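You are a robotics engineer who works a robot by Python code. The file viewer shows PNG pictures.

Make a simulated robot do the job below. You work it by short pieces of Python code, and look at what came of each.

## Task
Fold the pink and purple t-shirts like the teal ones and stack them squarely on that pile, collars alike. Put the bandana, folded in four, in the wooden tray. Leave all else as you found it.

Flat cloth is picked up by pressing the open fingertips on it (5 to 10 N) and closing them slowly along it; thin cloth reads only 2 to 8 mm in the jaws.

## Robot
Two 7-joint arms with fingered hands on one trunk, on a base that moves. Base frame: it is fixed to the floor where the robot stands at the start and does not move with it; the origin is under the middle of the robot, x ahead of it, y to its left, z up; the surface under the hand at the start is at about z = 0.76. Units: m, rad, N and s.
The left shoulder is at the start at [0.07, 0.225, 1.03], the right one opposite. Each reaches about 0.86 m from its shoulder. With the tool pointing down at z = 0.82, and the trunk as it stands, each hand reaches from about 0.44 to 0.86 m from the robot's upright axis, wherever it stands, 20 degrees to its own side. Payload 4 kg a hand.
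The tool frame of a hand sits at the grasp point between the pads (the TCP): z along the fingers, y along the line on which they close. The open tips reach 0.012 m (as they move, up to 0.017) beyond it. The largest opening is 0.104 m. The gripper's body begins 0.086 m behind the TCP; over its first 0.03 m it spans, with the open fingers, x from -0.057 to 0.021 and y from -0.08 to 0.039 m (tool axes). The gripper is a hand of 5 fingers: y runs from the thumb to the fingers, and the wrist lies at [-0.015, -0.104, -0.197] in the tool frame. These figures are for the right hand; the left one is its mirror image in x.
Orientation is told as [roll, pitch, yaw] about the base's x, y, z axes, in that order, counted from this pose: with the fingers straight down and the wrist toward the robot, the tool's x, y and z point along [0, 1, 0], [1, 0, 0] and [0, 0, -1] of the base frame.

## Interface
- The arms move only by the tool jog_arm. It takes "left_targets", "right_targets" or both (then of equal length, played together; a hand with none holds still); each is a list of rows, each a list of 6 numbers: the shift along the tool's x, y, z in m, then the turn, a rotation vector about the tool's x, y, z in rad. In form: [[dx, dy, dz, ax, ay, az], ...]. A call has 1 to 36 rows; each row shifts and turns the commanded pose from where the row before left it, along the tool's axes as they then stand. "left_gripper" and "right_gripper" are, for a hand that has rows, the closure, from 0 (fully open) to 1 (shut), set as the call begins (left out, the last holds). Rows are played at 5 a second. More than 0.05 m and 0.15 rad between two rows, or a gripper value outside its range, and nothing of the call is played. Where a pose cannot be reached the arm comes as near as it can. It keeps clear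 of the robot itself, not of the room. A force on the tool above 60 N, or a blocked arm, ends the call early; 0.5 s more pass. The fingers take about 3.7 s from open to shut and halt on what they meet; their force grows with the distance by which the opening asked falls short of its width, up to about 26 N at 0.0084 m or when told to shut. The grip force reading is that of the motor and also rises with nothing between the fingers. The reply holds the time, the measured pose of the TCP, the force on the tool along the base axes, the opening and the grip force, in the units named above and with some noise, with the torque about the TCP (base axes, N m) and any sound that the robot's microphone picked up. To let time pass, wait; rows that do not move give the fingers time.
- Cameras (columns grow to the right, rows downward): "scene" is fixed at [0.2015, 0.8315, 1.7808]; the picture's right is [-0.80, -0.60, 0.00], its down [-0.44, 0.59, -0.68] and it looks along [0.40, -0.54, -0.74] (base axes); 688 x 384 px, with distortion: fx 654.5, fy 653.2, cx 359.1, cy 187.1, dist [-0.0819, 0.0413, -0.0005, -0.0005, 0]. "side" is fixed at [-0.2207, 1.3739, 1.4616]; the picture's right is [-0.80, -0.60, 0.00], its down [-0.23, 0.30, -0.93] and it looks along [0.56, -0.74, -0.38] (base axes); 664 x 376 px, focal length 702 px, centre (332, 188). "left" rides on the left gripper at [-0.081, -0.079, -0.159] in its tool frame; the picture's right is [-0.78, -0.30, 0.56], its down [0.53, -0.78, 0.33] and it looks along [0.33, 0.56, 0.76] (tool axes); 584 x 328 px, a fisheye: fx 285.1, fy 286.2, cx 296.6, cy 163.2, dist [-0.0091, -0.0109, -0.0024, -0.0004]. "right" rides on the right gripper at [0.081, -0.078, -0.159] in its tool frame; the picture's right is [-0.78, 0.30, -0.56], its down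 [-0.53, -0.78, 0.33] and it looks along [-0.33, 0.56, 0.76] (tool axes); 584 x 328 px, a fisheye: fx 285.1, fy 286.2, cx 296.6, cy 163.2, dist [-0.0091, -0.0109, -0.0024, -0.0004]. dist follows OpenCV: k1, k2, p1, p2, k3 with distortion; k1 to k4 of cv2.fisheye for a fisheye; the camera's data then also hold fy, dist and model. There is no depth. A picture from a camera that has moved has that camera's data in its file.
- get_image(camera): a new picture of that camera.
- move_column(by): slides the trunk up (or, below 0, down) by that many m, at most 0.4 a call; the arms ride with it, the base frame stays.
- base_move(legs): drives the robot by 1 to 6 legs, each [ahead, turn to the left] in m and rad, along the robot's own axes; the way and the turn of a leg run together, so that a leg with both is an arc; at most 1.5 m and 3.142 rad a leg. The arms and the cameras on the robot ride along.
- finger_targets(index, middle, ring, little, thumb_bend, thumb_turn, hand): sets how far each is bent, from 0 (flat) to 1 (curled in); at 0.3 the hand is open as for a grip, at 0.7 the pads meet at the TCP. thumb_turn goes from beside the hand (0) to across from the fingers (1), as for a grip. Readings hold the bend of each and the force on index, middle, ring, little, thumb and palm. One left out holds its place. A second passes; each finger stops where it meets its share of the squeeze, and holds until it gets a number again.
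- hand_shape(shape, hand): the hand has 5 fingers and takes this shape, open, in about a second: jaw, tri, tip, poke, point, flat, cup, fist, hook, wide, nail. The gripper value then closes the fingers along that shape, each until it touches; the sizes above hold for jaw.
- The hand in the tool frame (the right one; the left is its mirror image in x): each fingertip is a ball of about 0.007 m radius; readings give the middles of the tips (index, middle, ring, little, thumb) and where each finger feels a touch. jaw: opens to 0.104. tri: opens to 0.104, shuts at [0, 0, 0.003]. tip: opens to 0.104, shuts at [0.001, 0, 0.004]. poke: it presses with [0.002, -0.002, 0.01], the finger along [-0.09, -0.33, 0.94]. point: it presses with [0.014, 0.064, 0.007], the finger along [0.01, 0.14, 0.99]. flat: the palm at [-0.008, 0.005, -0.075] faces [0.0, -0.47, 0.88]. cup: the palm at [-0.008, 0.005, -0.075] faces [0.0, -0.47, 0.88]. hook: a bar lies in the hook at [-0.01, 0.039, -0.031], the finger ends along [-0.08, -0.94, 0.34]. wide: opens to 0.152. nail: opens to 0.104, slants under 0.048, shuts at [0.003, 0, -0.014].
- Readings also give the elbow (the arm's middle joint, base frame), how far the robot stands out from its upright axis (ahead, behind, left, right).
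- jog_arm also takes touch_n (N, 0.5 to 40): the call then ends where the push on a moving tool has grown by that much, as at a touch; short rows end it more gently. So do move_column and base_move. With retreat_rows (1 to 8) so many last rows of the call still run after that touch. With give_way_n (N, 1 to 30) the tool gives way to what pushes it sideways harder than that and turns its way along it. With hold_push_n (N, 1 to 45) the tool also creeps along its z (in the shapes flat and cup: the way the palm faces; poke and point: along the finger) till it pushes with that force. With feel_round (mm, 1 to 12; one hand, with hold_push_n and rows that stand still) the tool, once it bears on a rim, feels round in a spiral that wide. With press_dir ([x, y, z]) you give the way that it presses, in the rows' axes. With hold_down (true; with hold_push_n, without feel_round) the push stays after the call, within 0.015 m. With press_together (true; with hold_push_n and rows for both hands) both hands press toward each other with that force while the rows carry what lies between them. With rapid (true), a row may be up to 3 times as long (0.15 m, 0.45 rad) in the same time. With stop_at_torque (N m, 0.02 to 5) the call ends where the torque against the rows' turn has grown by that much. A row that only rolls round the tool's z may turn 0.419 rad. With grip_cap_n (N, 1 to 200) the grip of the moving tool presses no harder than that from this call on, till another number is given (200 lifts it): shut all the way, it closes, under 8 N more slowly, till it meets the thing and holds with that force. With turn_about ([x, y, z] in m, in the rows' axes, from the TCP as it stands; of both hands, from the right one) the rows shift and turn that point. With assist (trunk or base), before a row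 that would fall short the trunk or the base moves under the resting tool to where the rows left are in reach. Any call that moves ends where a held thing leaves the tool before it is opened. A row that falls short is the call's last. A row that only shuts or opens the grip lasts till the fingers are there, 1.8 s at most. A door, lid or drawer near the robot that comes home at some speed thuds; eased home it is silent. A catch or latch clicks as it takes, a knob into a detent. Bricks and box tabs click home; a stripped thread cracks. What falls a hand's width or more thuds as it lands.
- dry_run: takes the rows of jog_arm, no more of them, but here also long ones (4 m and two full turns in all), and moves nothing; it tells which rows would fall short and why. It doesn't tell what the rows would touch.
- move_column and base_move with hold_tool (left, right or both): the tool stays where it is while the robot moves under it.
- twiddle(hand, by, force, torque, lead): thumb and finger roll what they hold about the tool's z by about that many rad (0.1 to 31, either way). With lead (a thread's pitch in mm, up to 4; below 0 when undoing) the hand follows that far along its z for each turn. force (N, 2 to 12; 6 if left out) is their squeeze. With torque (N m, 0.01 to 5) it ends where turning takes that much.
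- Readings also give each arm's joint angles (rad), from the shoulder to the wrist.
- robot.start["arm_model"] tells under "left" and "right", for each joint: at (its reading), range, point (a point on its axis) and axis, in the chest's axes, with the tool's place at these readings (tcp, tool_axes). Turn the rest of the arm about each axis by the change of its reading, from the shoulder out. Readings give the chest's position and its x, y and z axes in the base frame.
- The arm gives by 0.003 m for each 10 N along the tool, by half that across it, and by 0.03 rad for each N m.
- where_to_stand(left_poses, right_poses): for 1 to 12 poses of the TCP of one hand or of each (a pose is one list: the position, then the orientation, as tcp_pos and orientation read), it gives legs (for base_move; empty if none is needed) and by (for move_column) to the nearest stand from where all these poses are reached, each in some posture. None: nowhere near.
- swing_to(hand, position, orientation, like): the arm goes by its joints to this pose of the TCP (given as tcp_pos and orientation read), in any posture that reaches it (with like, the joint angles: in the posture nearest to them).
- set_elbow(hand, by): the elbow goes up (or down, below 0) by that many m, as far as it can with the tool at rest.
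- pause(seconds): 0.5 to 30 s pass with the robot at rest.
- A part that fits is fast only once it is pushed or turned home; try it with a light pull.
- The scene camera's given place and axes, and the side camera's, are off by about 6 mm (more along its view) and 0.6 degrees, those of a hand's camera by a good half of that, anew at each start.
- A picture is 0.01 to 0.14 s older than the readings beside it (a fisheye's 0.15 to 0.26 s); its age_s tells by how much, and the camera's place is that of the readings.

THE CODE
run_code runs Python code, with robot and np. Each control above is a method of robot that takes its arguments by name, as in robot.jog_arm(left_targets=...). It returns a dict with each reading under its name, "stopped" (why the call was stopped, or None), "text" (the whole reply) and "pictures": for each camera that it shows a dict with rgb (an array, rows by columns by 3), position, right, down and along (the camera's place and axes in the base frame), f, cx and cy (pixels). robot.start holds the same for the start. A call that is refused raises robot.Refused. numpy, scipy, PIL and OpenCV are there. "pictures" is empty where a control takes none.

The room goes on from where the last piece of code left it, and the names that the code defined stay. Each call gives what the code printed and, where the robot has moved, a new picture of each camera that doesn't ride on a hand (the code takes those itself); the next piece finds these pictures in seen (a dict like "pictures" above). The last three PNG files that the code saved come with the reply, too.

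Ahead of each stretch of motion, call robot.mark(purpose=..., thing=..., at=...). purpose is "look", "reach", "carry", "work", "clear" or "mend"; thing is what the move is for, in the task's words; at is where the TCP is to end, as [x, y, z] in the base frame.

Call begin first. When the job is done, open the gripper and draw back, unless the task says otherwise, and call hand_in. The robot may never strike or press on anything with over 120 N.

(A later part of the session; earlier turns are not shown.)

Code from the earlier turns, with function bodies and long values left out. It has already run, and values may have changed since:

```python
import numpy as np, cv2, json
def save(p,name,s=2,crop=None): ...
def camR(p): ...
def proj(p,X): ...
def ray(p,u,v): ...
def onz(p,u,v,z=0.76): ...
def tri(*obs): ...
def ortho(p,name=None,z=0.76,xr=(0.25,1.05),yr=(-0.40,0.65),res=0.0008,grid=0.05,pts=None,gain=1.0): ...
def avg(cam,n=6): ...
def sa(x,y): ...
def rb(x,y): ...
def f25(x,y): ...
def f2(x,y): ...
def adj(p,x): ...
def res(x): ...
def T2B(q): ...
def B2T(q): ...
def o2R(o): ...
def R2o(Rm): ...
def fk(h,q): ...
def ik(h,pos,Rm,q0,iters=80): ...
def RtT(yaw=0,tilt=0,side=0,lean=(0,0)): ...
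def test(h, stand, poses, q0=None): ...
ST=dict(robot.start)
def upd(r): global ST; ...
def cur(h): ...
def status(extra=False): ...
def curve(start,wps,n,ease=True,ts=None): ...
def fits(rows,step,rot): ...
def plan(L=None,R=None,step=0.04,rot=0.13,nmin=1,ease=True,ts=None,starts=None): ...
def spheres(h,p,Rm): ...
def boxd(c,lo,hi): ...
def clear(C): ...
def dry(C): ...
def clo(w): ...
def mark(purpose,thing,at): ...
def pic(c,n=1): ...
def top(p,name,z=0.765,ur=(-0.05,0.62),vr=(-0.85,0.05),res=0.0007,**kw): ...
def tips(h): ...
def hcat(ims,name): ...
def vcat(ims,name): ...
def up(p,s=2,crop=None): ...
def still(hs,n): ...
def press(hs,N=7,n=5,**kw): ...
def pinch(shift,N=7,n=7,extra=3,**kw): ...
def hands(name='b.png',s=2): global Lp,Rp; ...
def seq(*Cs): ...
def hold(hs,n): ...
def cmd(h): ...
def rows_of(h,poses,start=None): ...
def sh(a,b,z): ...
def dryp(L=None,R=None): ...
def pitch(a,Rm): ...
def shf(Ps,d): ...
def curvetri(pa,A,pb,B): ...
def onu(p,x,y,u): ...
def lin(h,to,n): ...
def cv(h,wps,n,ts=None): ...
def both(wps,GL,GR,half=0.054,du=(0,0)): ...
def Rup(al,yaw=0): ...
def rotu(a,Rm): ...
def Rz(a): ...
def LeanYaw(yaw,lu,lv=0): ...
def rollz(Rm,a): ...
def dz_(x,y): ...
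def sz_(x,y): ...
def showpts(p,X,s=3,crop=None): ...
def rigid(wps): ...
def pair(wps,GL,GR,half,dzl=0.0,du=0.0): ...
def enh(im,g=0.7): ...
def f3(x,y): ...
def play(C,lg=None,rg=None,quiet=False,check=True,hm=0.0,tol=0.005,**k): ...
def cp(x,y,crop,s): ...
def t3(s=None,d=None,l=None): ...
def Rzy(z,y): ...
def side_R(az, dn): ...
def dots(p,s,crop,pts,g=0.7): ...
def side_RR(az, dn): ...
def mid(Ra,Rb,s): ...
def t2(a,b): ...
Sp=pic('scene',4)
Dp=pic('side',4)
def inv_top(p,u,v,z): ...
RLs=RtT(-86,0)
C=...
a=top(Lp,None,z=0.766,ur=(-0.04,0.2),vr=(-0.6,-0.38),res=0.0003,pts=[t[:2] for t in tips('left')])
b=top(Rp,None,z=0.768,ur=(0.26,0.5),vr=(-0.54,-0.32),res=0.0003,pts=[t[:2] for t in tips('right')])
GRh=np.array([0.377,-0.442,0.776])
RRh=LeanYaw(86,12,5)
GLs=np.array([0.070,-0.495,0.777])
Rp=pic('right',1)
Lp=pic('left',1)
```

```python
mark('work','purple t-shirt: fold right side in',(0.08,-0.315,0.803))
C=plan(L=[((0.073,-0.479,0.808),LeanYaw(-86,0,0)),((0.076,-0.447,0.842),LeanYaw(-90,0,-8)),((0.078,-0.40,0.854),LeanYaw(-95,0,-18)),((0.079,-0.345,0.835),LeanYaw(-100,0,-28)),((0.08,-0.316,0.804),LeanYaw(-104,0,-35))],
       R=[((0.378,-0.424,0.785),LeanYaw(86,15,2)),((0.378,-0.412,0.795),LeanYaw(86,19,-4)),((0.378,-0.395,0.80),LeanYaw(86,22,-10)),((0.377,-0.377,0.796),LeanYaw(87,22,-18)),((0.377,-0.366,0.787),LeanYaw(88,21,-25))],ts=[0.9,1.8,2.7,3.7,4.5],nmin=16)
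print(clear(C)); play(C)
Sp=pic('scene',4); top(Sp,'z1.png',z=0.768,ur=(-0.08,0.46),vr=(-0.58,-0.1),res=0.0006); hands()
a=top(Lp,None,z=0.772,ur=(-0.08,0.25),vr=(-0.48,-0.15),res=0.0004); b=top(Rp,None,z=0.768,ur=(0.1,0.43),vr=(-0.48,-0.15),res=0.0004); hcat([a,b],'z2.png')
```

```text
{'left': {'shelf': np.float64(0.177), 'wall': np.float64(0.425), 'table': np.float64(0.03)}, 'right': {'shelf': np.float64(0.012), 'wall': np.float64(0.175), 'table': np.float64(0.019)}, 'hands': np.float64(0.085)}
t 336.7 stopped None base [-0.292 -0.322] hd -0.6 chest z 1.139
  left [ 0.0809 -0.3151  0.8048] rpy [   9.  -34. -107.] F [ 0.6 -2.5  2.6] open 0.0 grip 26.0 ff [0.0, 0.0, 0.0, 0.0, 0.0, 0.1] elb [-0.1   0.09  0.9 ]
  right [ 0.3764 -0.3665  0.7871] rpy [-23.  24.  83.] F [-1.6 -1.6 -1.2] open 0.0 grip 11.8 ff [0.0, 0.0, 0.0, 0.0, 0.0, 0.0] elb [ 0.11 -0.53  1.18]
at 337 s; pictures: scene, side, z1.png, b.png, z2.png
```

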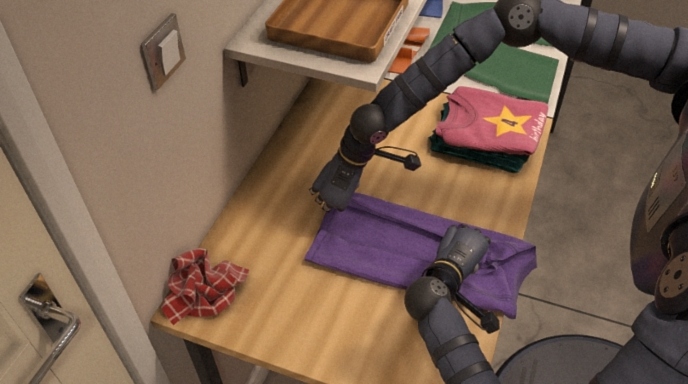

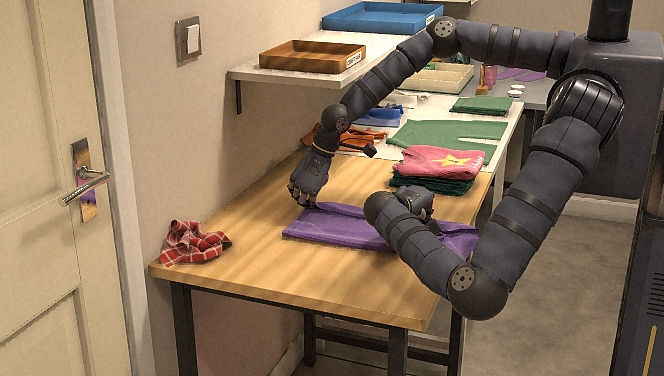

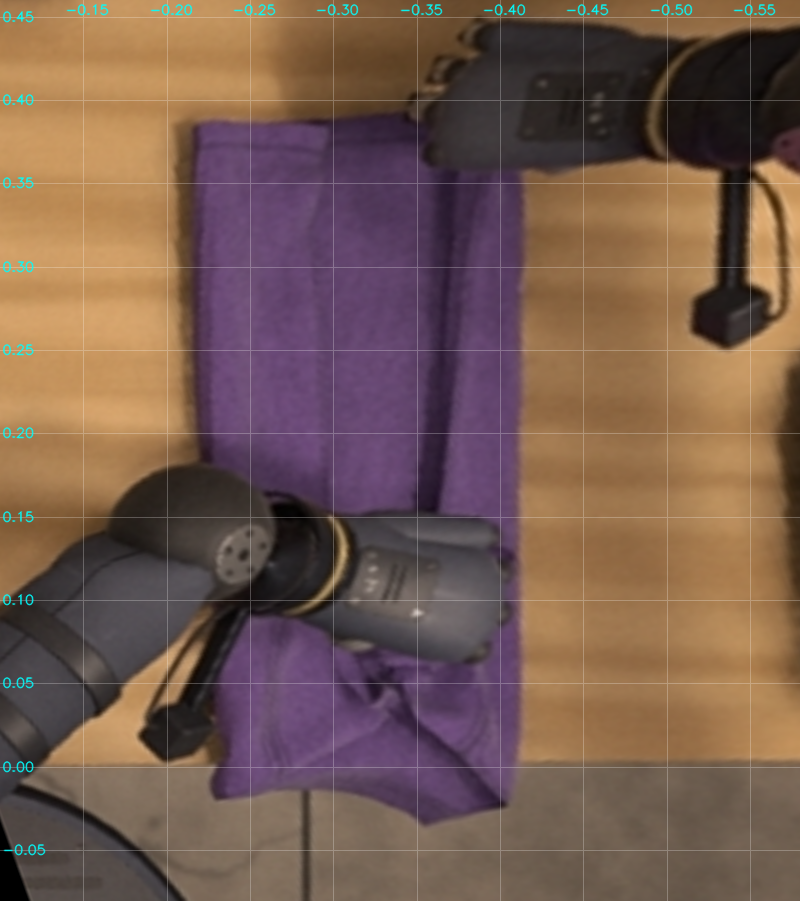

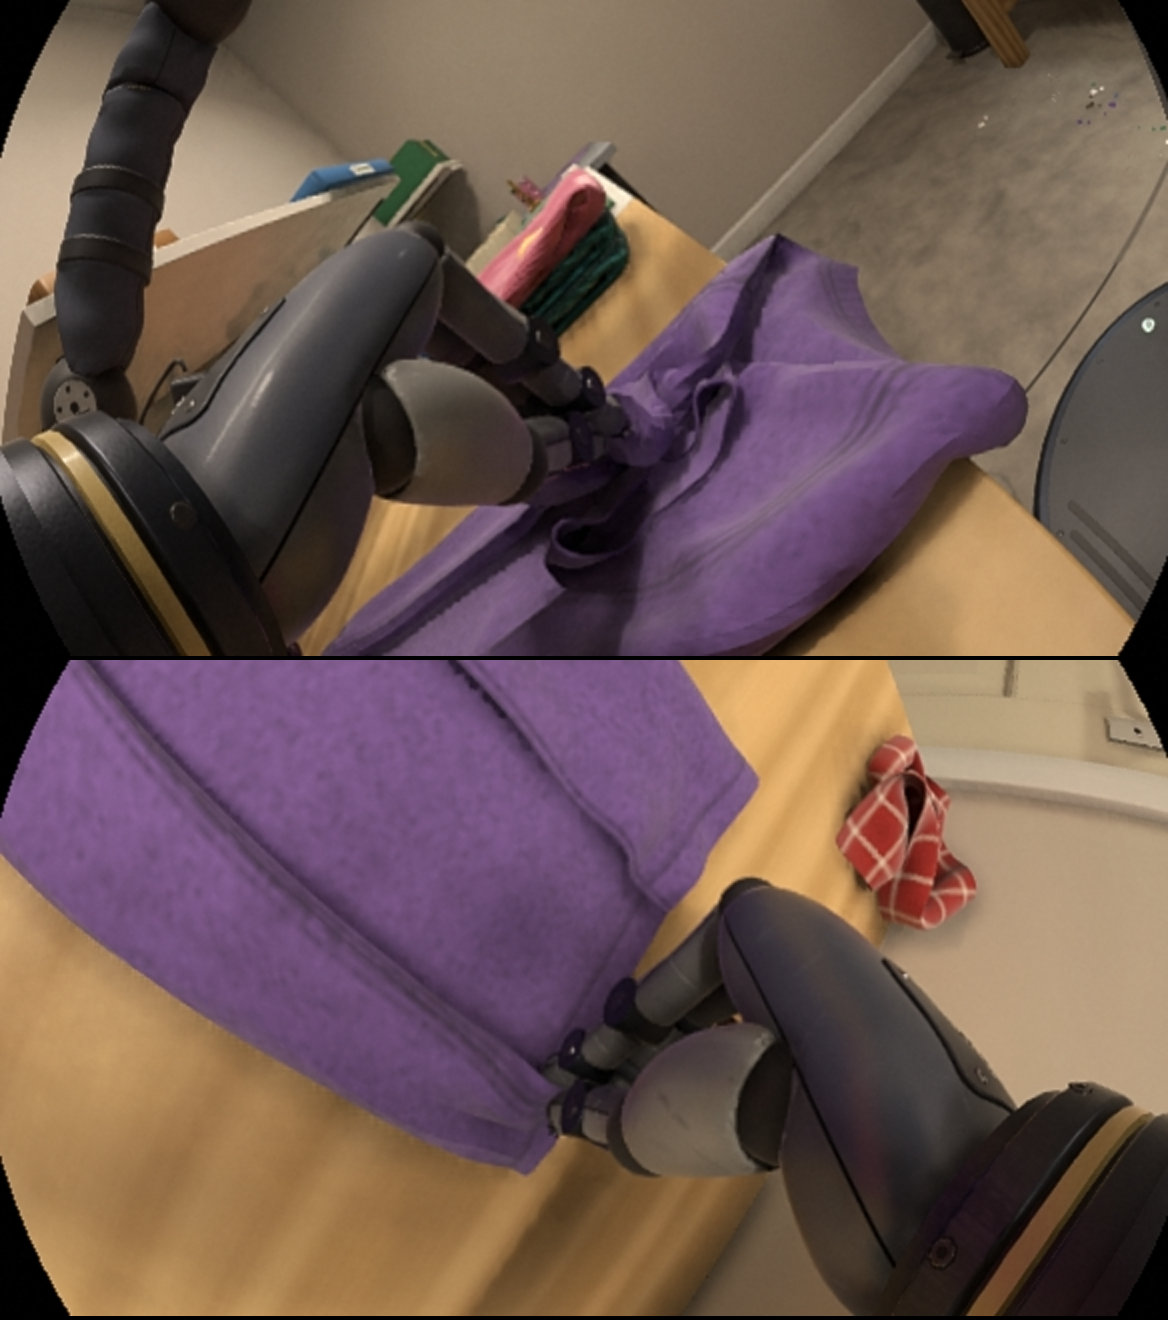

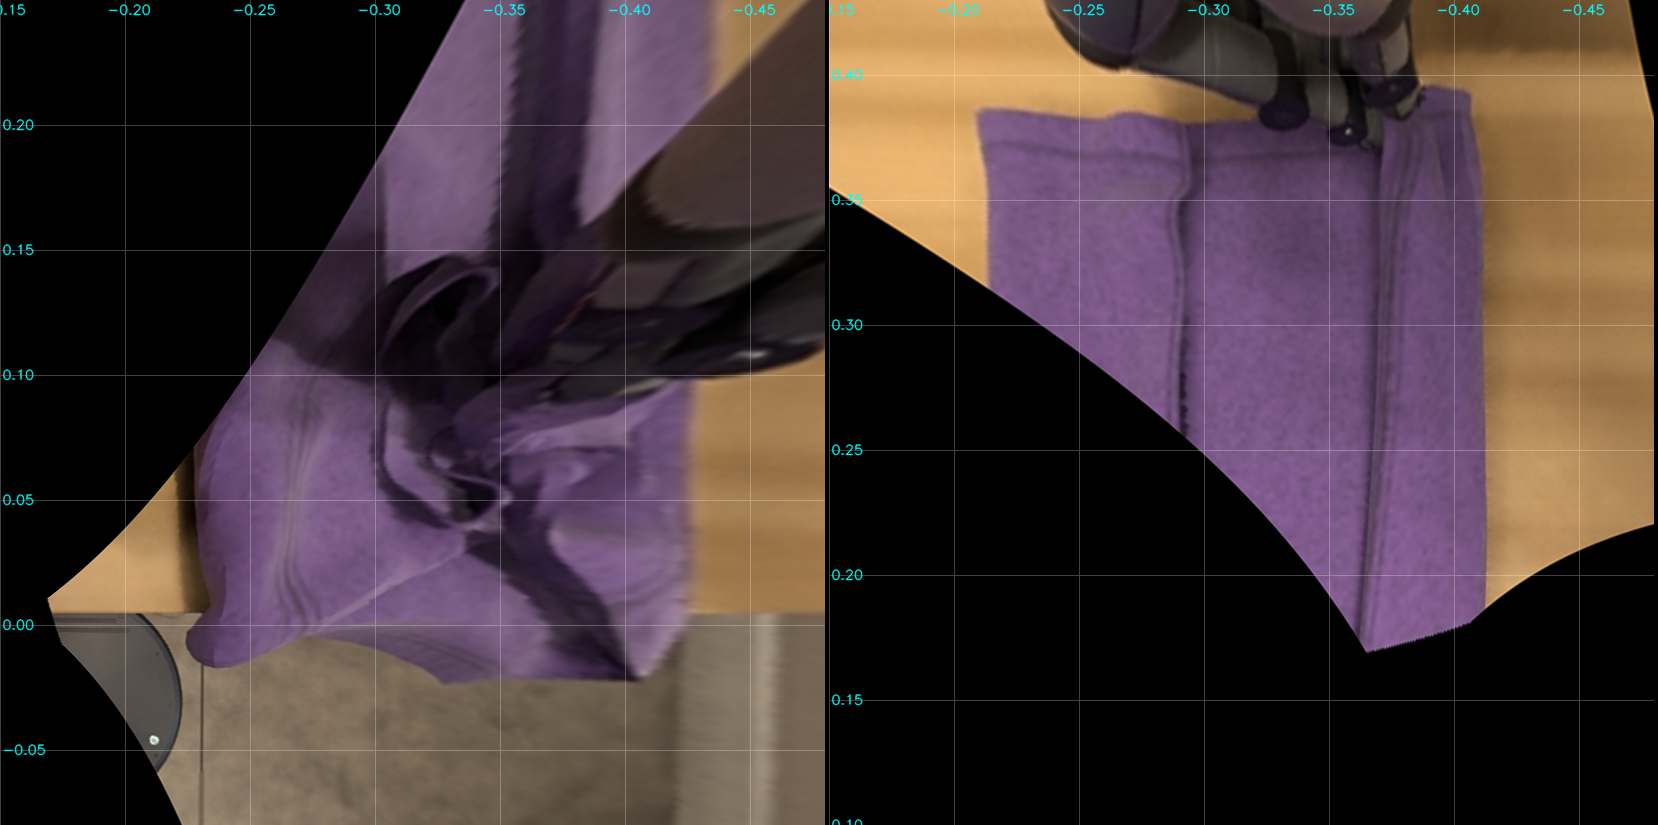

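```python
mark('work','purple t-shirt: fold right side in',(0.082,-0.295,0.804))
C=plan(L=[((0.082,-0.294,0.806),LeanYaw(-104,0,-35))],R=[((0.376,-0.345,0.79),LeanYaw(88,22,-25)),((0.375,-0.324,0.786),LeanYaw(88,22,-25))],nmin=6)
print(clear(C)); play(C)
Sp=pic('scene',4); Rp=pic('right',2); Lp=pic('left',2)
a=top(Sp,None,z=0.768,ur=(-0.08,0.46),vr=(-0.5,-0.15),res=0.0006); b=top(Rp,None,z=0.768,ur=(0.1,0.43),vr=(-0.48,-0.15),res=0.0004); hcat([a,b],'z2.png')
```

```text
{'left': {'shelf': np.float64(0.259), 'wall': np.float64(0.423), 'table': np.float64(0.047)}, 'right': {'shelf': np.float64(0.015), 'wall': np.float64(0.181), 'table': np.float64(0.018)}, 'hands': np.float64(0.094)}
t 338.3 stopped None base [-0.292 -0.322] hd -0.6 chest z 1.1377
  left [ 0.0821 -0.2947  0.8059] rpy [  10.  -34. -107.] F [ 0.8 -3.3  0.5] open 0.0 grip 25.7 ff [0.0, 0.0, 0.0, 0.1, 0.0, 0.0] elb [-0.11  0.1   0.9 ]
  right [ 0.3753 -0.3241  0.7851] rpy [-24.  23.  83.] F [-2.7 -0.3 -1. ] open 0.0 grip 11.2 ff [0.0, 0.0, 0.0, 0.0, 0.1, 0.0] elb [ 0.11 -0.52  1.15]
at 338 s; pictures: scene, side, z2.png
```

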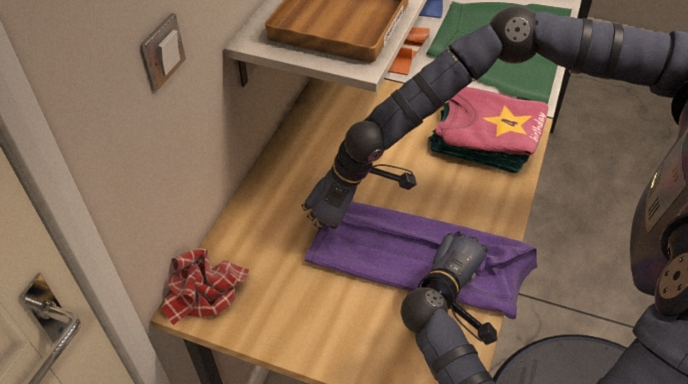

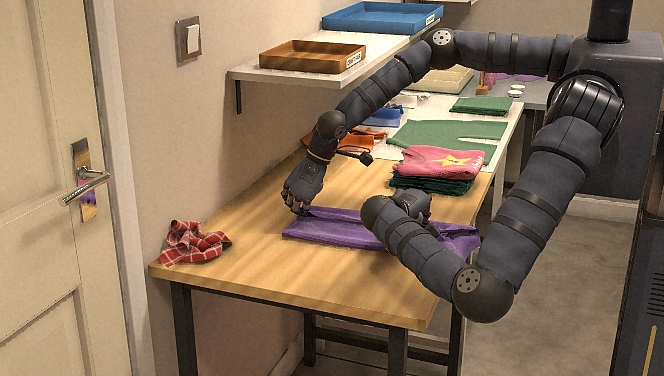

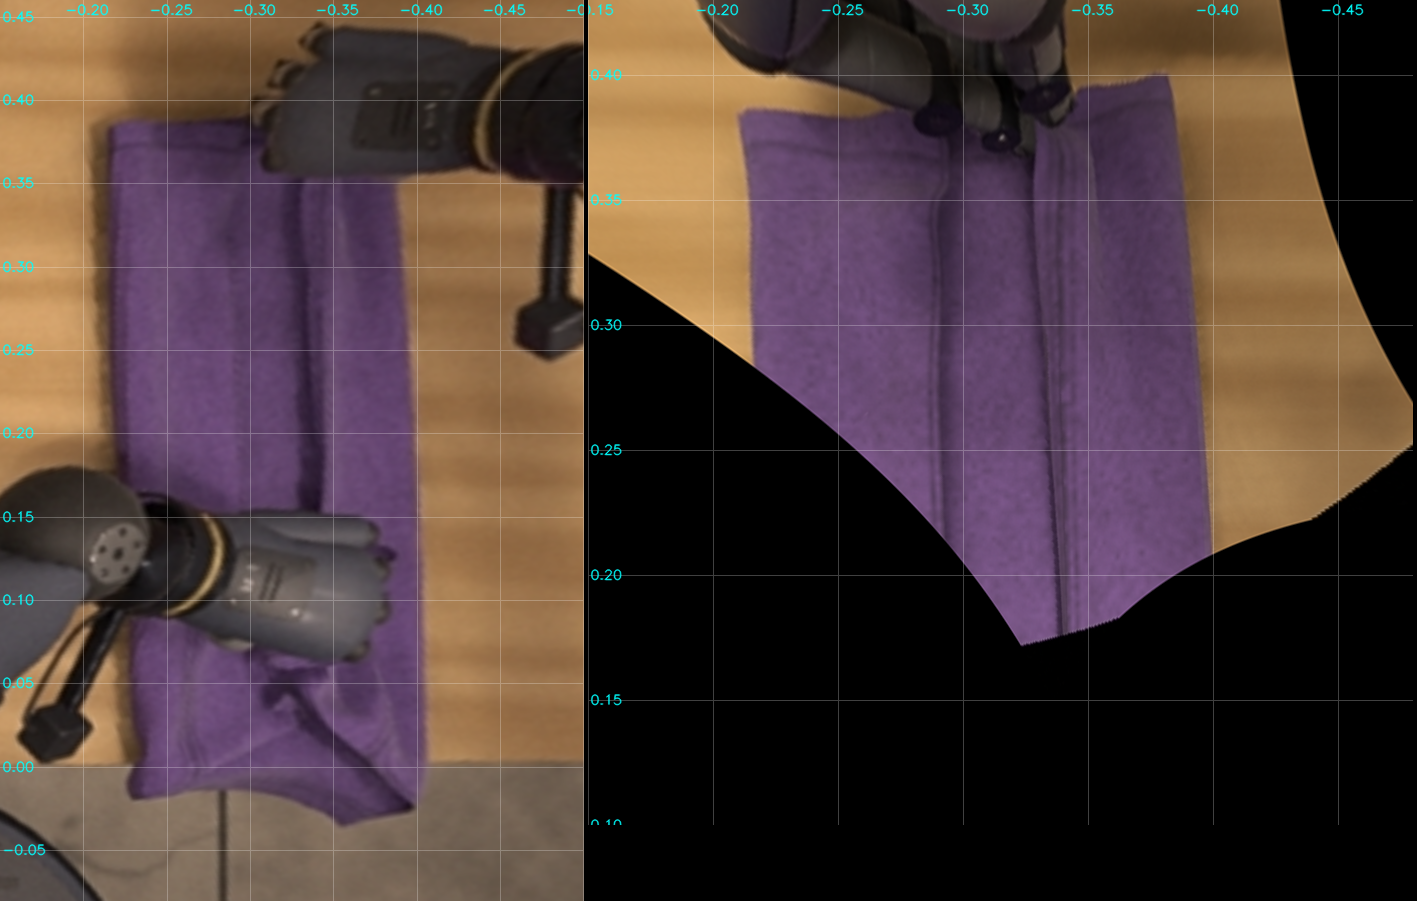

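```python
mark('clear','purple t-shirt right side',(0.22,-0.36,0.87))
pl,Rl=cur('left'); pr,Rr=cur('right')
Ca={'left':[(pl,Rl),(pl+[0,0.002,-0.002],mid(Rl,LeanYaw(-102,0,-15),0.3))],'right':[(pr,Rr)]*2}
Cb=plan(L=[((0.083,-0.275,0.797),LeanYaw(-102,0,-14)),((0.084,-0.235,0.794),LeanYaw(-98,2,-10)),((0.09,-0.205,0.82),LeanYaw(-88,8,-12)),((0.13,-0.19,0.87),LeanYaw(-65,20,-18))],
        R=[((0.374,-0.308,0.786),LeanYaw(88,23,-20)),((0.372,-0.295,0.79),LeanYaw(86,25,-14)),((0.34,-0.30,0.825),LeanYaw(76,30,-4)),((0.24,-0.38,0.87),LeanYaw(55,28,10))],ts=[1,2,3,4.4],nmin=12)
C=seq(Ca,Cb); print(len(C['left']),clear(C)); play(C,lg=clo(0.03),rg=clo(0.03))
Sp=pic('scene',4); top(Sp,'z1.png',z=0.772,ur=(-0.08,0.46),vr=(-0.55,-0.1),res=0.0006); hands()
```

```text
15 {'left': {'shelf': np.float64(0.244), 'wall': np.float64(0.418), 'table': np.float64(0.048)}, 'right': {'shelf': np.float64(0.034), 'wall': np.float64(0.182), 'table': np.float64(0.017)}, 'hands': np.float64(0.08)}
t 343.1 stopped None base [-0.292 -0.322] hd -0.6 chest z 1.1396
  left [ 0.1314 -0.1893  0.8692] rpy [ 11. -24. -68.] F [-0.4 -1.5  0.4] open 0.0308 grip 0.1 ff [0.1, 0.0, 0.0, 0.0, 0.0, 0.1] elb [-0.17  0.2   1.  ]
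  right [ 0.2406 -0.3808  0.8697] rpy [-18. -24.  59.] F [-0.5  0.3  0.9] open 0.0294 grip 0.1 ff [0.0, 0.0, 0.1, 0.1, 0.0, 0.1] elb [-0.08 -0.72  0.89]
at 343 s; pictures: scene, side, z1.png, b.png
```

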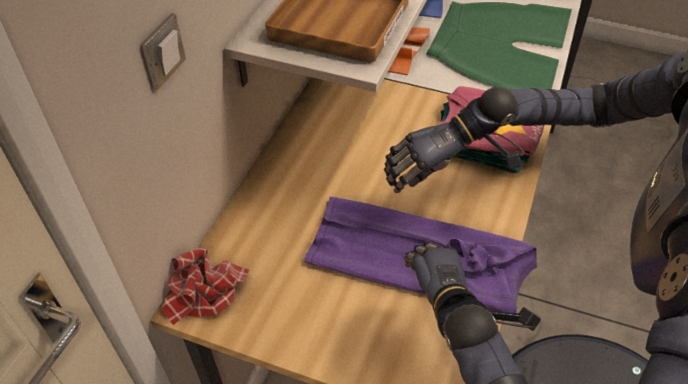

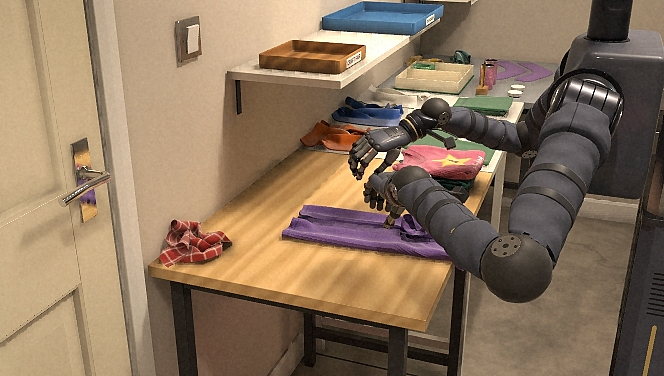

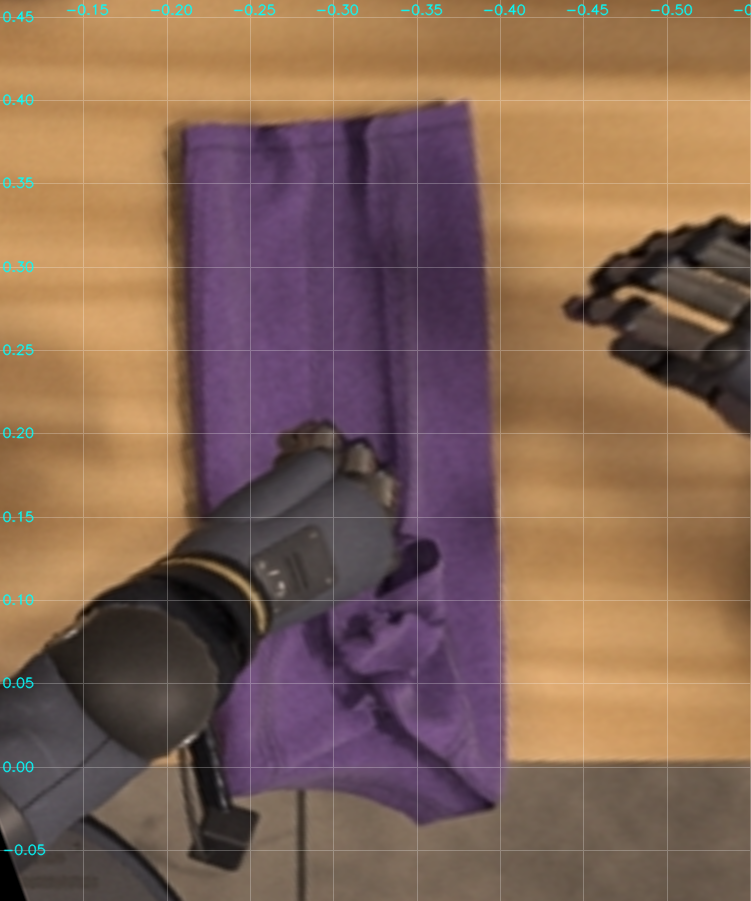

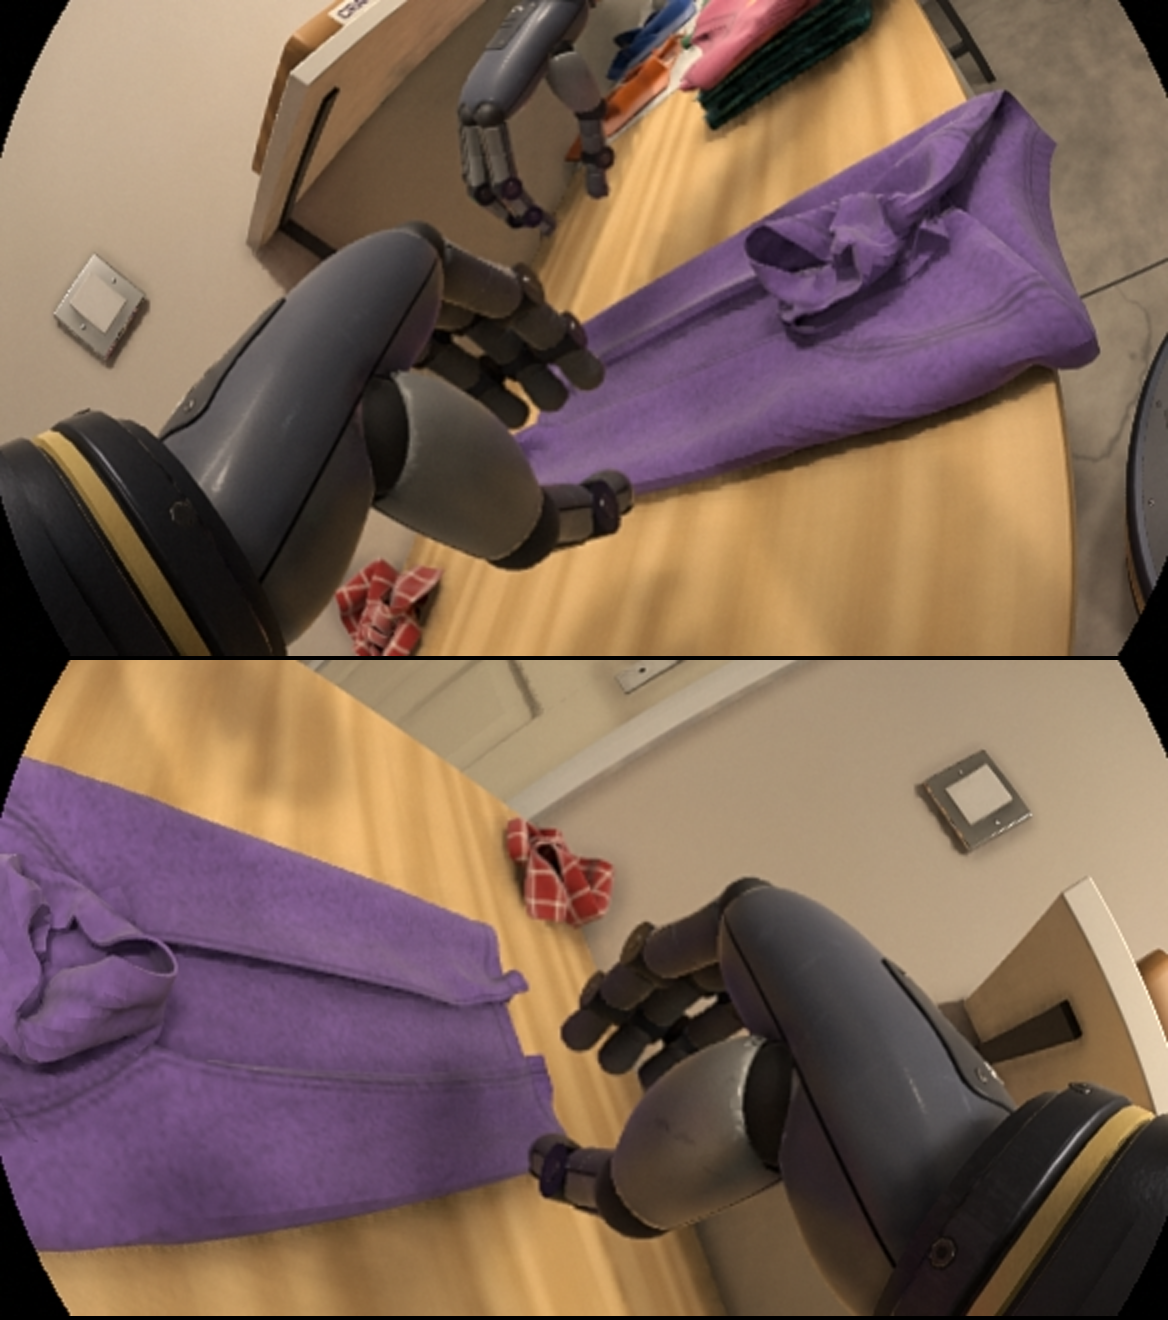

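```python
Lp=pic('left',4); Rp=pic('right',4); Dp=pic('side',4)
hcat([enh(up(Lp,6,(350,60,500,200)),0.6),enh(up(Rp,6,(0,70,120,240)),0.6)],'z1.png')
hcat([enh(up(Sp,10,(430,215,520,295)),0.6),enh(up(Dp,10,(380,185,460,265)),0.6)],'z2.png')
```

```text
at 343 s; pictures: z1.png, z2.png
```

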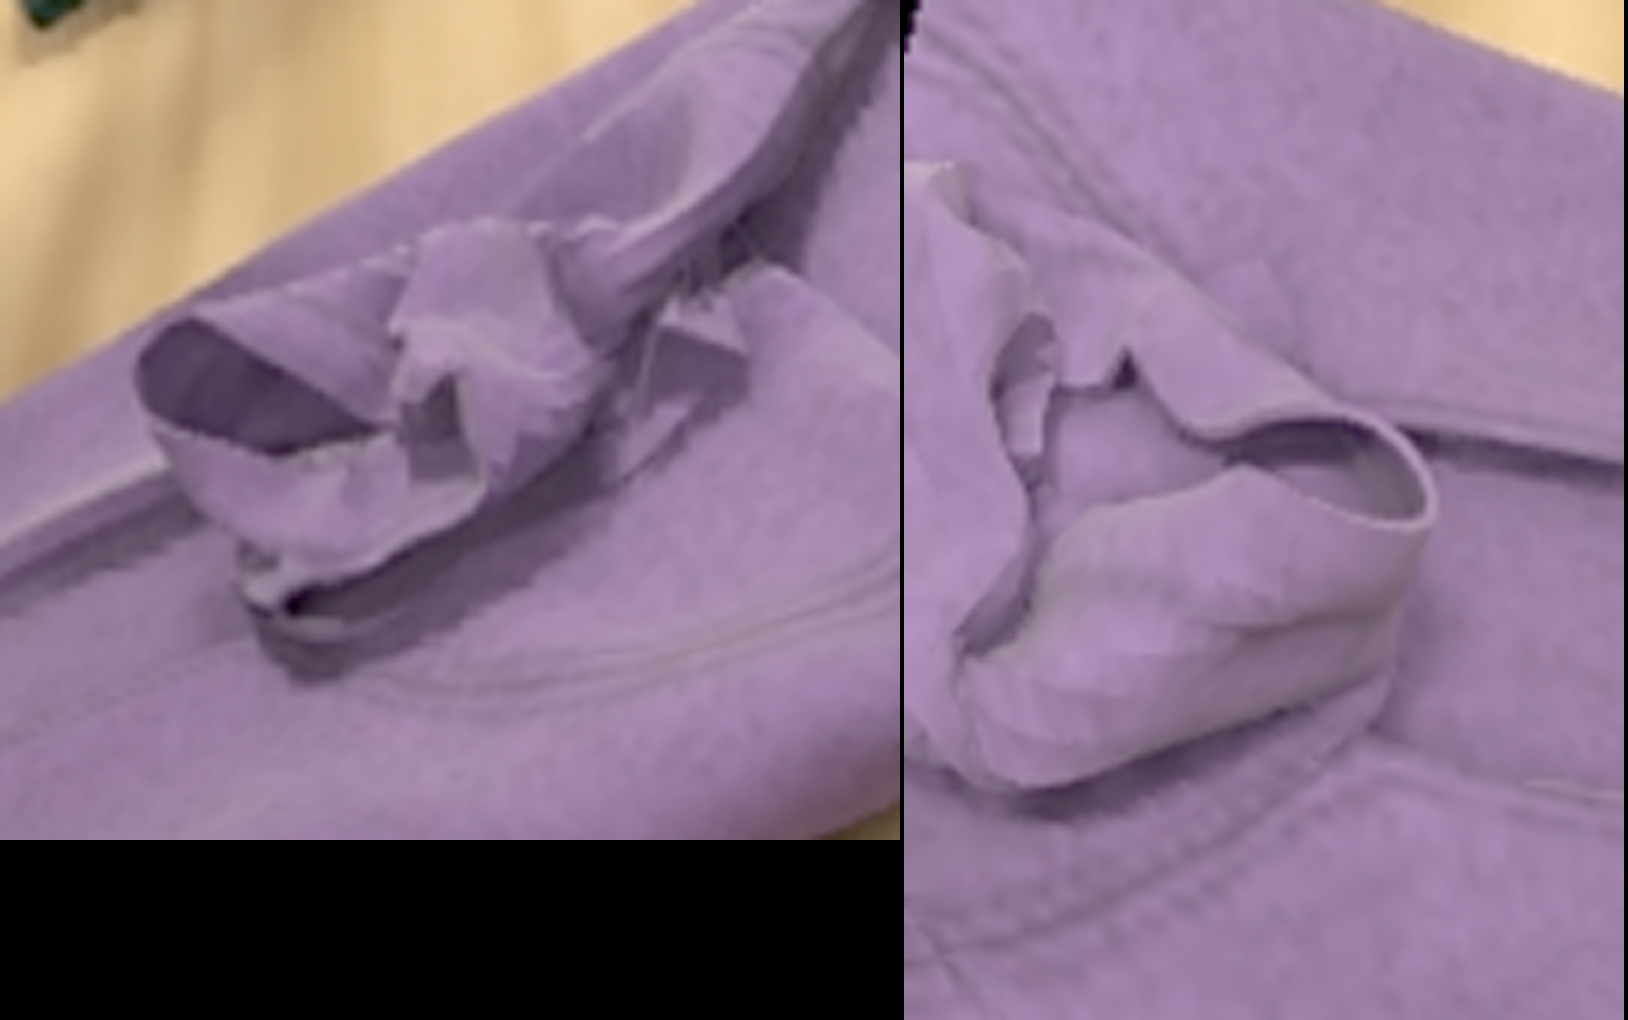

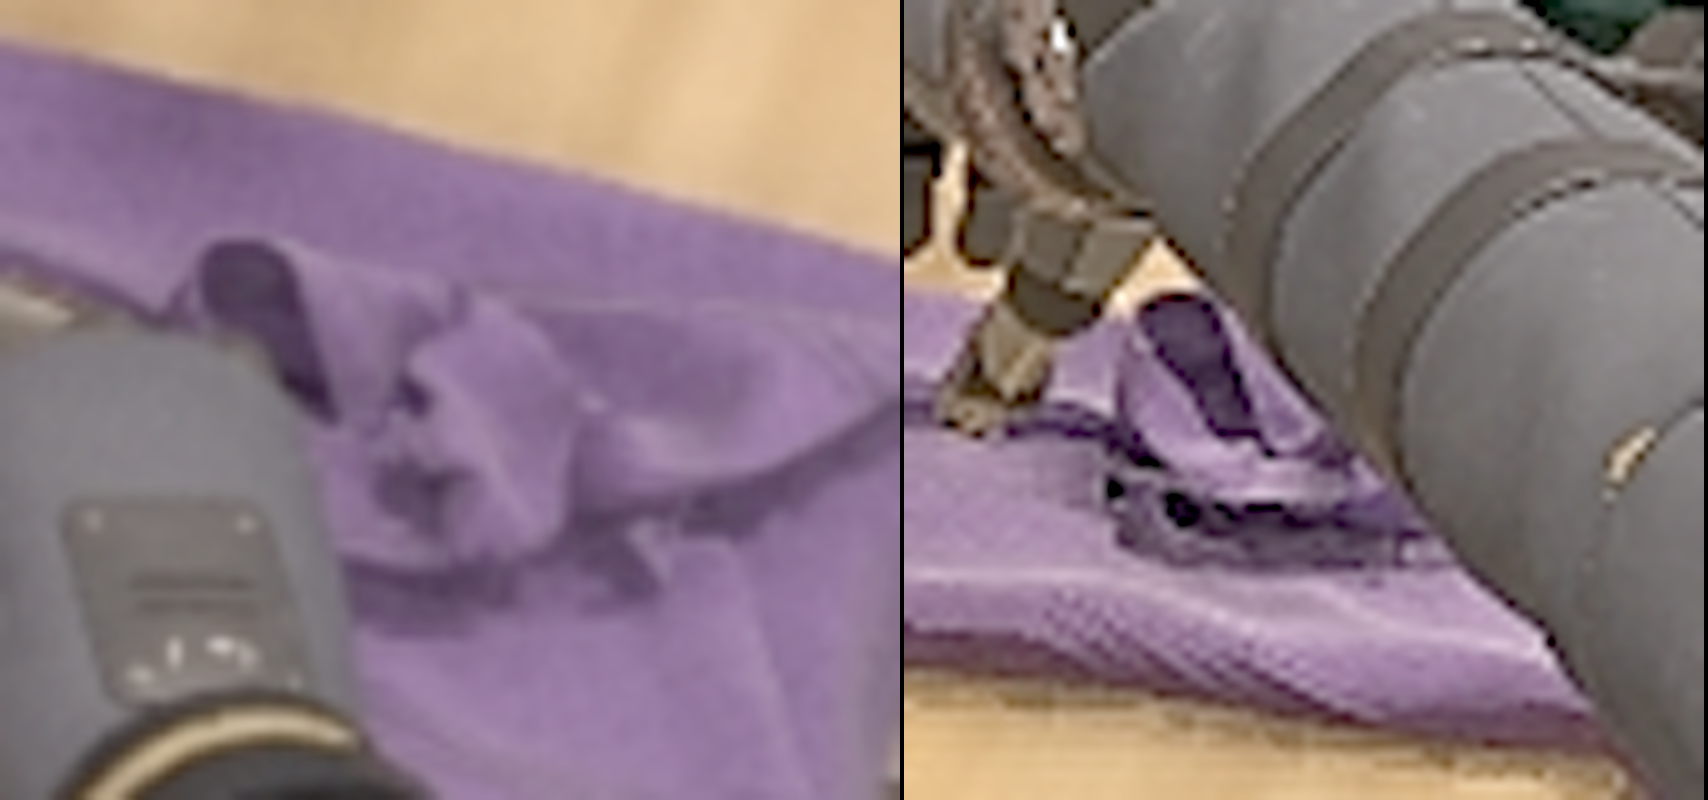

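```python
print('loop',tri((Lp,)+cp(165,335,(350,60),6),(Rp,)+cp(1430-904,510,(0,70),6),(Sp,)+cp(220,250,(430,215),10),(Dp,)+cp(1150-904,300,(380,185),10)))
print('peak2',tri((Lp,)+cp(395,322,(350,60),6),(Sp,)+cp(412,360,(430,215),10)))
print('back',tri((Lp,)+cp(470,222,(350,60),6),(Sp,)+cp(470,290,(430,215),10)))
print('front',tri((Lp,)+cp(485,490,(350,60),6),(Sp,)+cp(450,555,(430,215),10)))
```

```text
loop (array([ 0.1294, -0.331 ,  0.8104]), [0.0041, 0.0019, 0.0022, 0.0034])
peak2 (array([ 0.0897, -0.3278,  0.7963]), [0.0011, 0.0011])
back (array([ 0.0827, -0.3618,  0.7811]), [0.0032, 0.0032])
front (array([ 0.073 , -0.284 ,  0.7972]), [0.0008, 0.0008])
at 343 s; pictures: none, as the robot has not moved
```

```python
mark('work','purple t-shirt: smooth the sleeve',(0.085,-0.25,0.80))
Rs=LeanYaw(-90,4,-15)
C=plan(L=[((0.10,-0.31,0.85),LeanYaw(-85,8,-15)),((0.087,-0.368,0.825),Rs),((0.086,-0.366,0.80),Rs),((0.086,-0.32,0.798),Rs),((0.086,-0.265,0.796),Rs),((0.088,-0.235,0.815),LeanYaw(-84,8,-15)),((0.11,-0.20,0.86),LeanYaw(-62,20,-18))],
       R=[((0.24,-0.44,0.875),LeanYaw(48,30,12)),((0.235,-0.455,0.877),LeanYaw(45,31,12)),((0.23,-0.458,0.878),LeanYaw(44,32,12)),((0.22,-0.455,0.878),LeanYaw(42,33,12)),((0.21,-0.45,0.878),LeanYaw(40,34,12)),((0.20,-0.44,0.878),LeanYaw(38,35,12)),((0.18,-0.42,0.878),LeanYaw(35,37,12))],ts=[2,3.2,4,5.5,7.2,8.2,9.6],nmin=20)
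print(len(C['left']),clear(C)); play(C,lg=clo(0.014))
Sp=pic('scene',4); Lp=pic('left',2); Rp=pic('right',2); Dp=pic('side',3)
top(Sp,'z1.png',z=0.772,ur=(-0.08,0.46),vr=(-0.55,-0.1),res=0.0006); hcat([enh(up(Lp,4,(300,20,584,250)),0.6),enh(up(Dp,8,(370,175,490,275)),0.6)],'z2.png')
```

```text
20 {'left': {'shelf': np.float64(0.212), 'wall': np.float64(0.421), 'table': np.float64(0.056)}, 'right': {'shelf': np.float64(0.102), 'wall': np.float64(0.31), 'table': np.float64(0.116)}, 'hands': np.float64(0.055)}
t 347.5 stopped None base [-0.292 -0.322] hd -0.6 chest z 1.1385
  left [ 0.1085 -0.2003  0.8602] rpy [ 10. -25. -64.] F [-0.6 -1.1  0. ] open 0.0143 grip 0.2 ff [0.1, 0.0, 0.0, 0.0, 0.0, 0.0] elb [-0.18  0.19  0.99]
  right [ 0.1792 -0.4198  0.879 ] rpy [-13. -37.  39.] F [0.2 0.3 1.4] open 0.0294 grip 0.0 ff [0.1, 0.1, 0.1, 0.1, 0.1, 0.1] elb [-0.25 -0.58  0.81]
at 348 s; pictures: scene, side, z1.png
```

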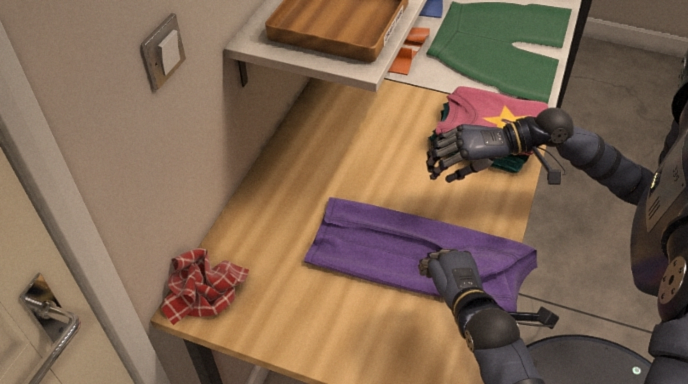

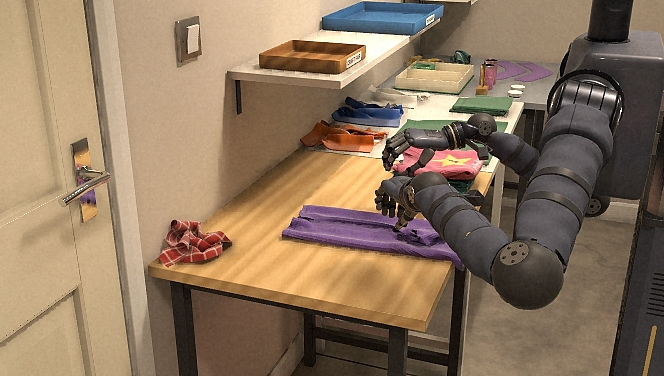

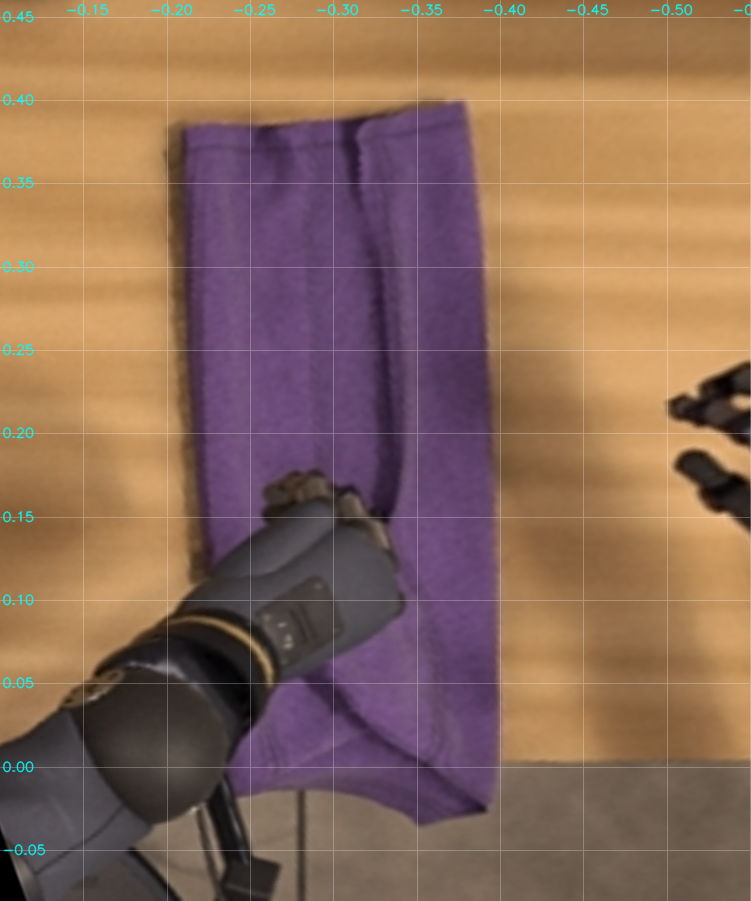

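View /workdir/runs/start0/z2.png

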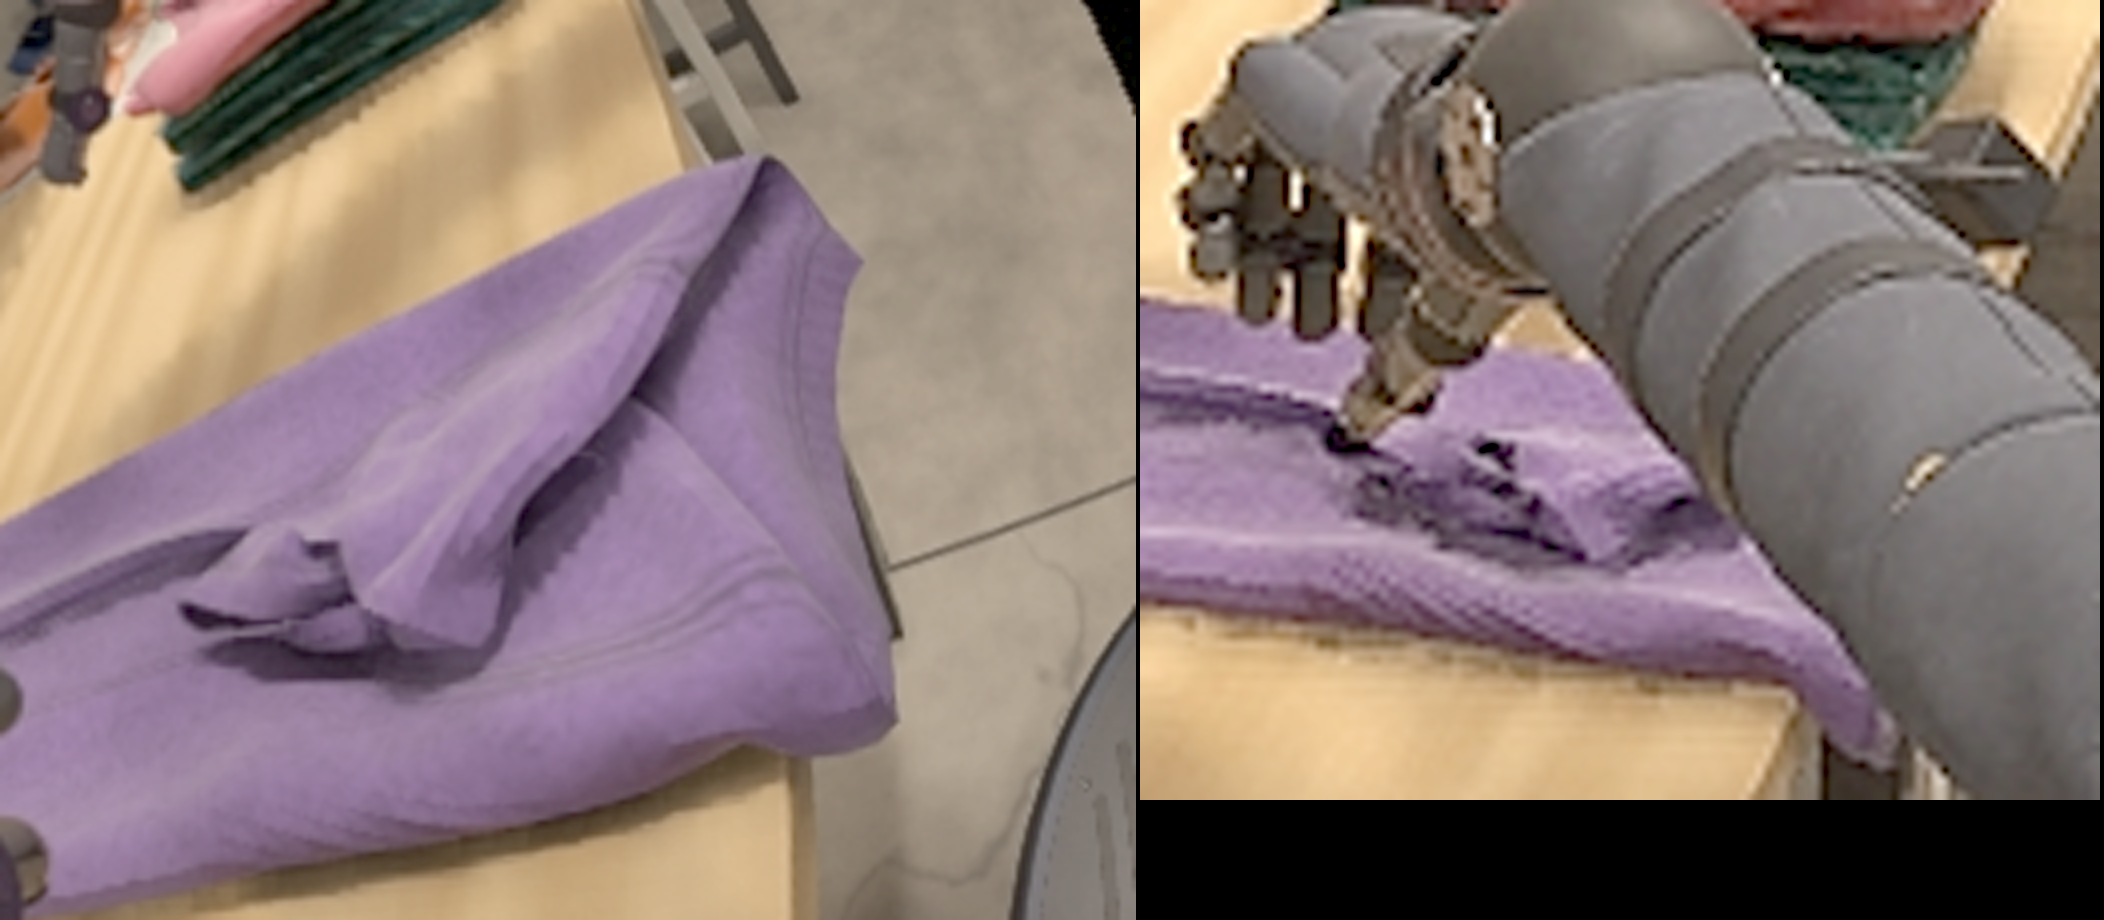

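```python
mark('reach','purple t-shirt shoulders',(0.0,-0.38,0.755))
upd(robot.base_move(legs=[[-0.262,0.0]])); status(True)
Sp=pic('scene',4); Lp=pic('left',2); Rp=pic('right',2); Dp=pic('side',3)
top(Sp,'z1.png',z=0.772,ur=(-0.08,0.46),vr=(-0.55,-0.1),res=0.0006); vcat([up(Lp,2),up(Rp,2)],'b.png')
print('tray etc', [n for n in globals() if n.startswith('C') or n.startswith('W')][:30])
```

```text
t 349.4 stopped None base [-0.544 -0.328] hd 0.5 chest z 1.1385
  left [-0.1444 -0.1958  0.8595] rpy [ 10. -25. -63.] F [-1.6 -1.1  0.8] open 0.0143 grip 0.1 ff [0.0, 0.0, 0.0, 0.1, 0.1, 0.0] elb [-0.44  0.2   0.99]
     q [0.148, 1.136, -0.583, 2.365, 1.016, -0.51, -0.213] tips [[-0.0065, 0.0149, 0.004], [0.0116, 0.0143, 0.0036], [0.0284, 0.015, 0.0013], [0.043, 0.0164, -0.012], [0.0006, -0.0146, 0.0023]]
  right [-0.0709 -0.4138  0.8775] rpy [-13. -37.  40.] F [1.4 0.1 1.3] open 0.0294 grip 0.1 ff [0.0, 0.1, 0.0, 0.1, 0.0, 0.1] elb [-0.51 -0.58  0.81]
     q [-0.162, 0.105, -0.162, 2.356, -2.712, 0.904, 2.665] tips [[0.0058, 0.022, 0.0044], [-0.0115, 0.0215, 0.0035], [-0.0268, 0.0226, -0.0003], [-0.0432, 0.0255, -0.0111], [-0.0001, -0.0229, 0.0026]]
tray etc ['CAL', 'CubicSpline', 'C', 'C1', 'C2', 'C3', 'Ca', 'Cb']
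at 349 s; pictures: scene, side, z1.png, b.png
```

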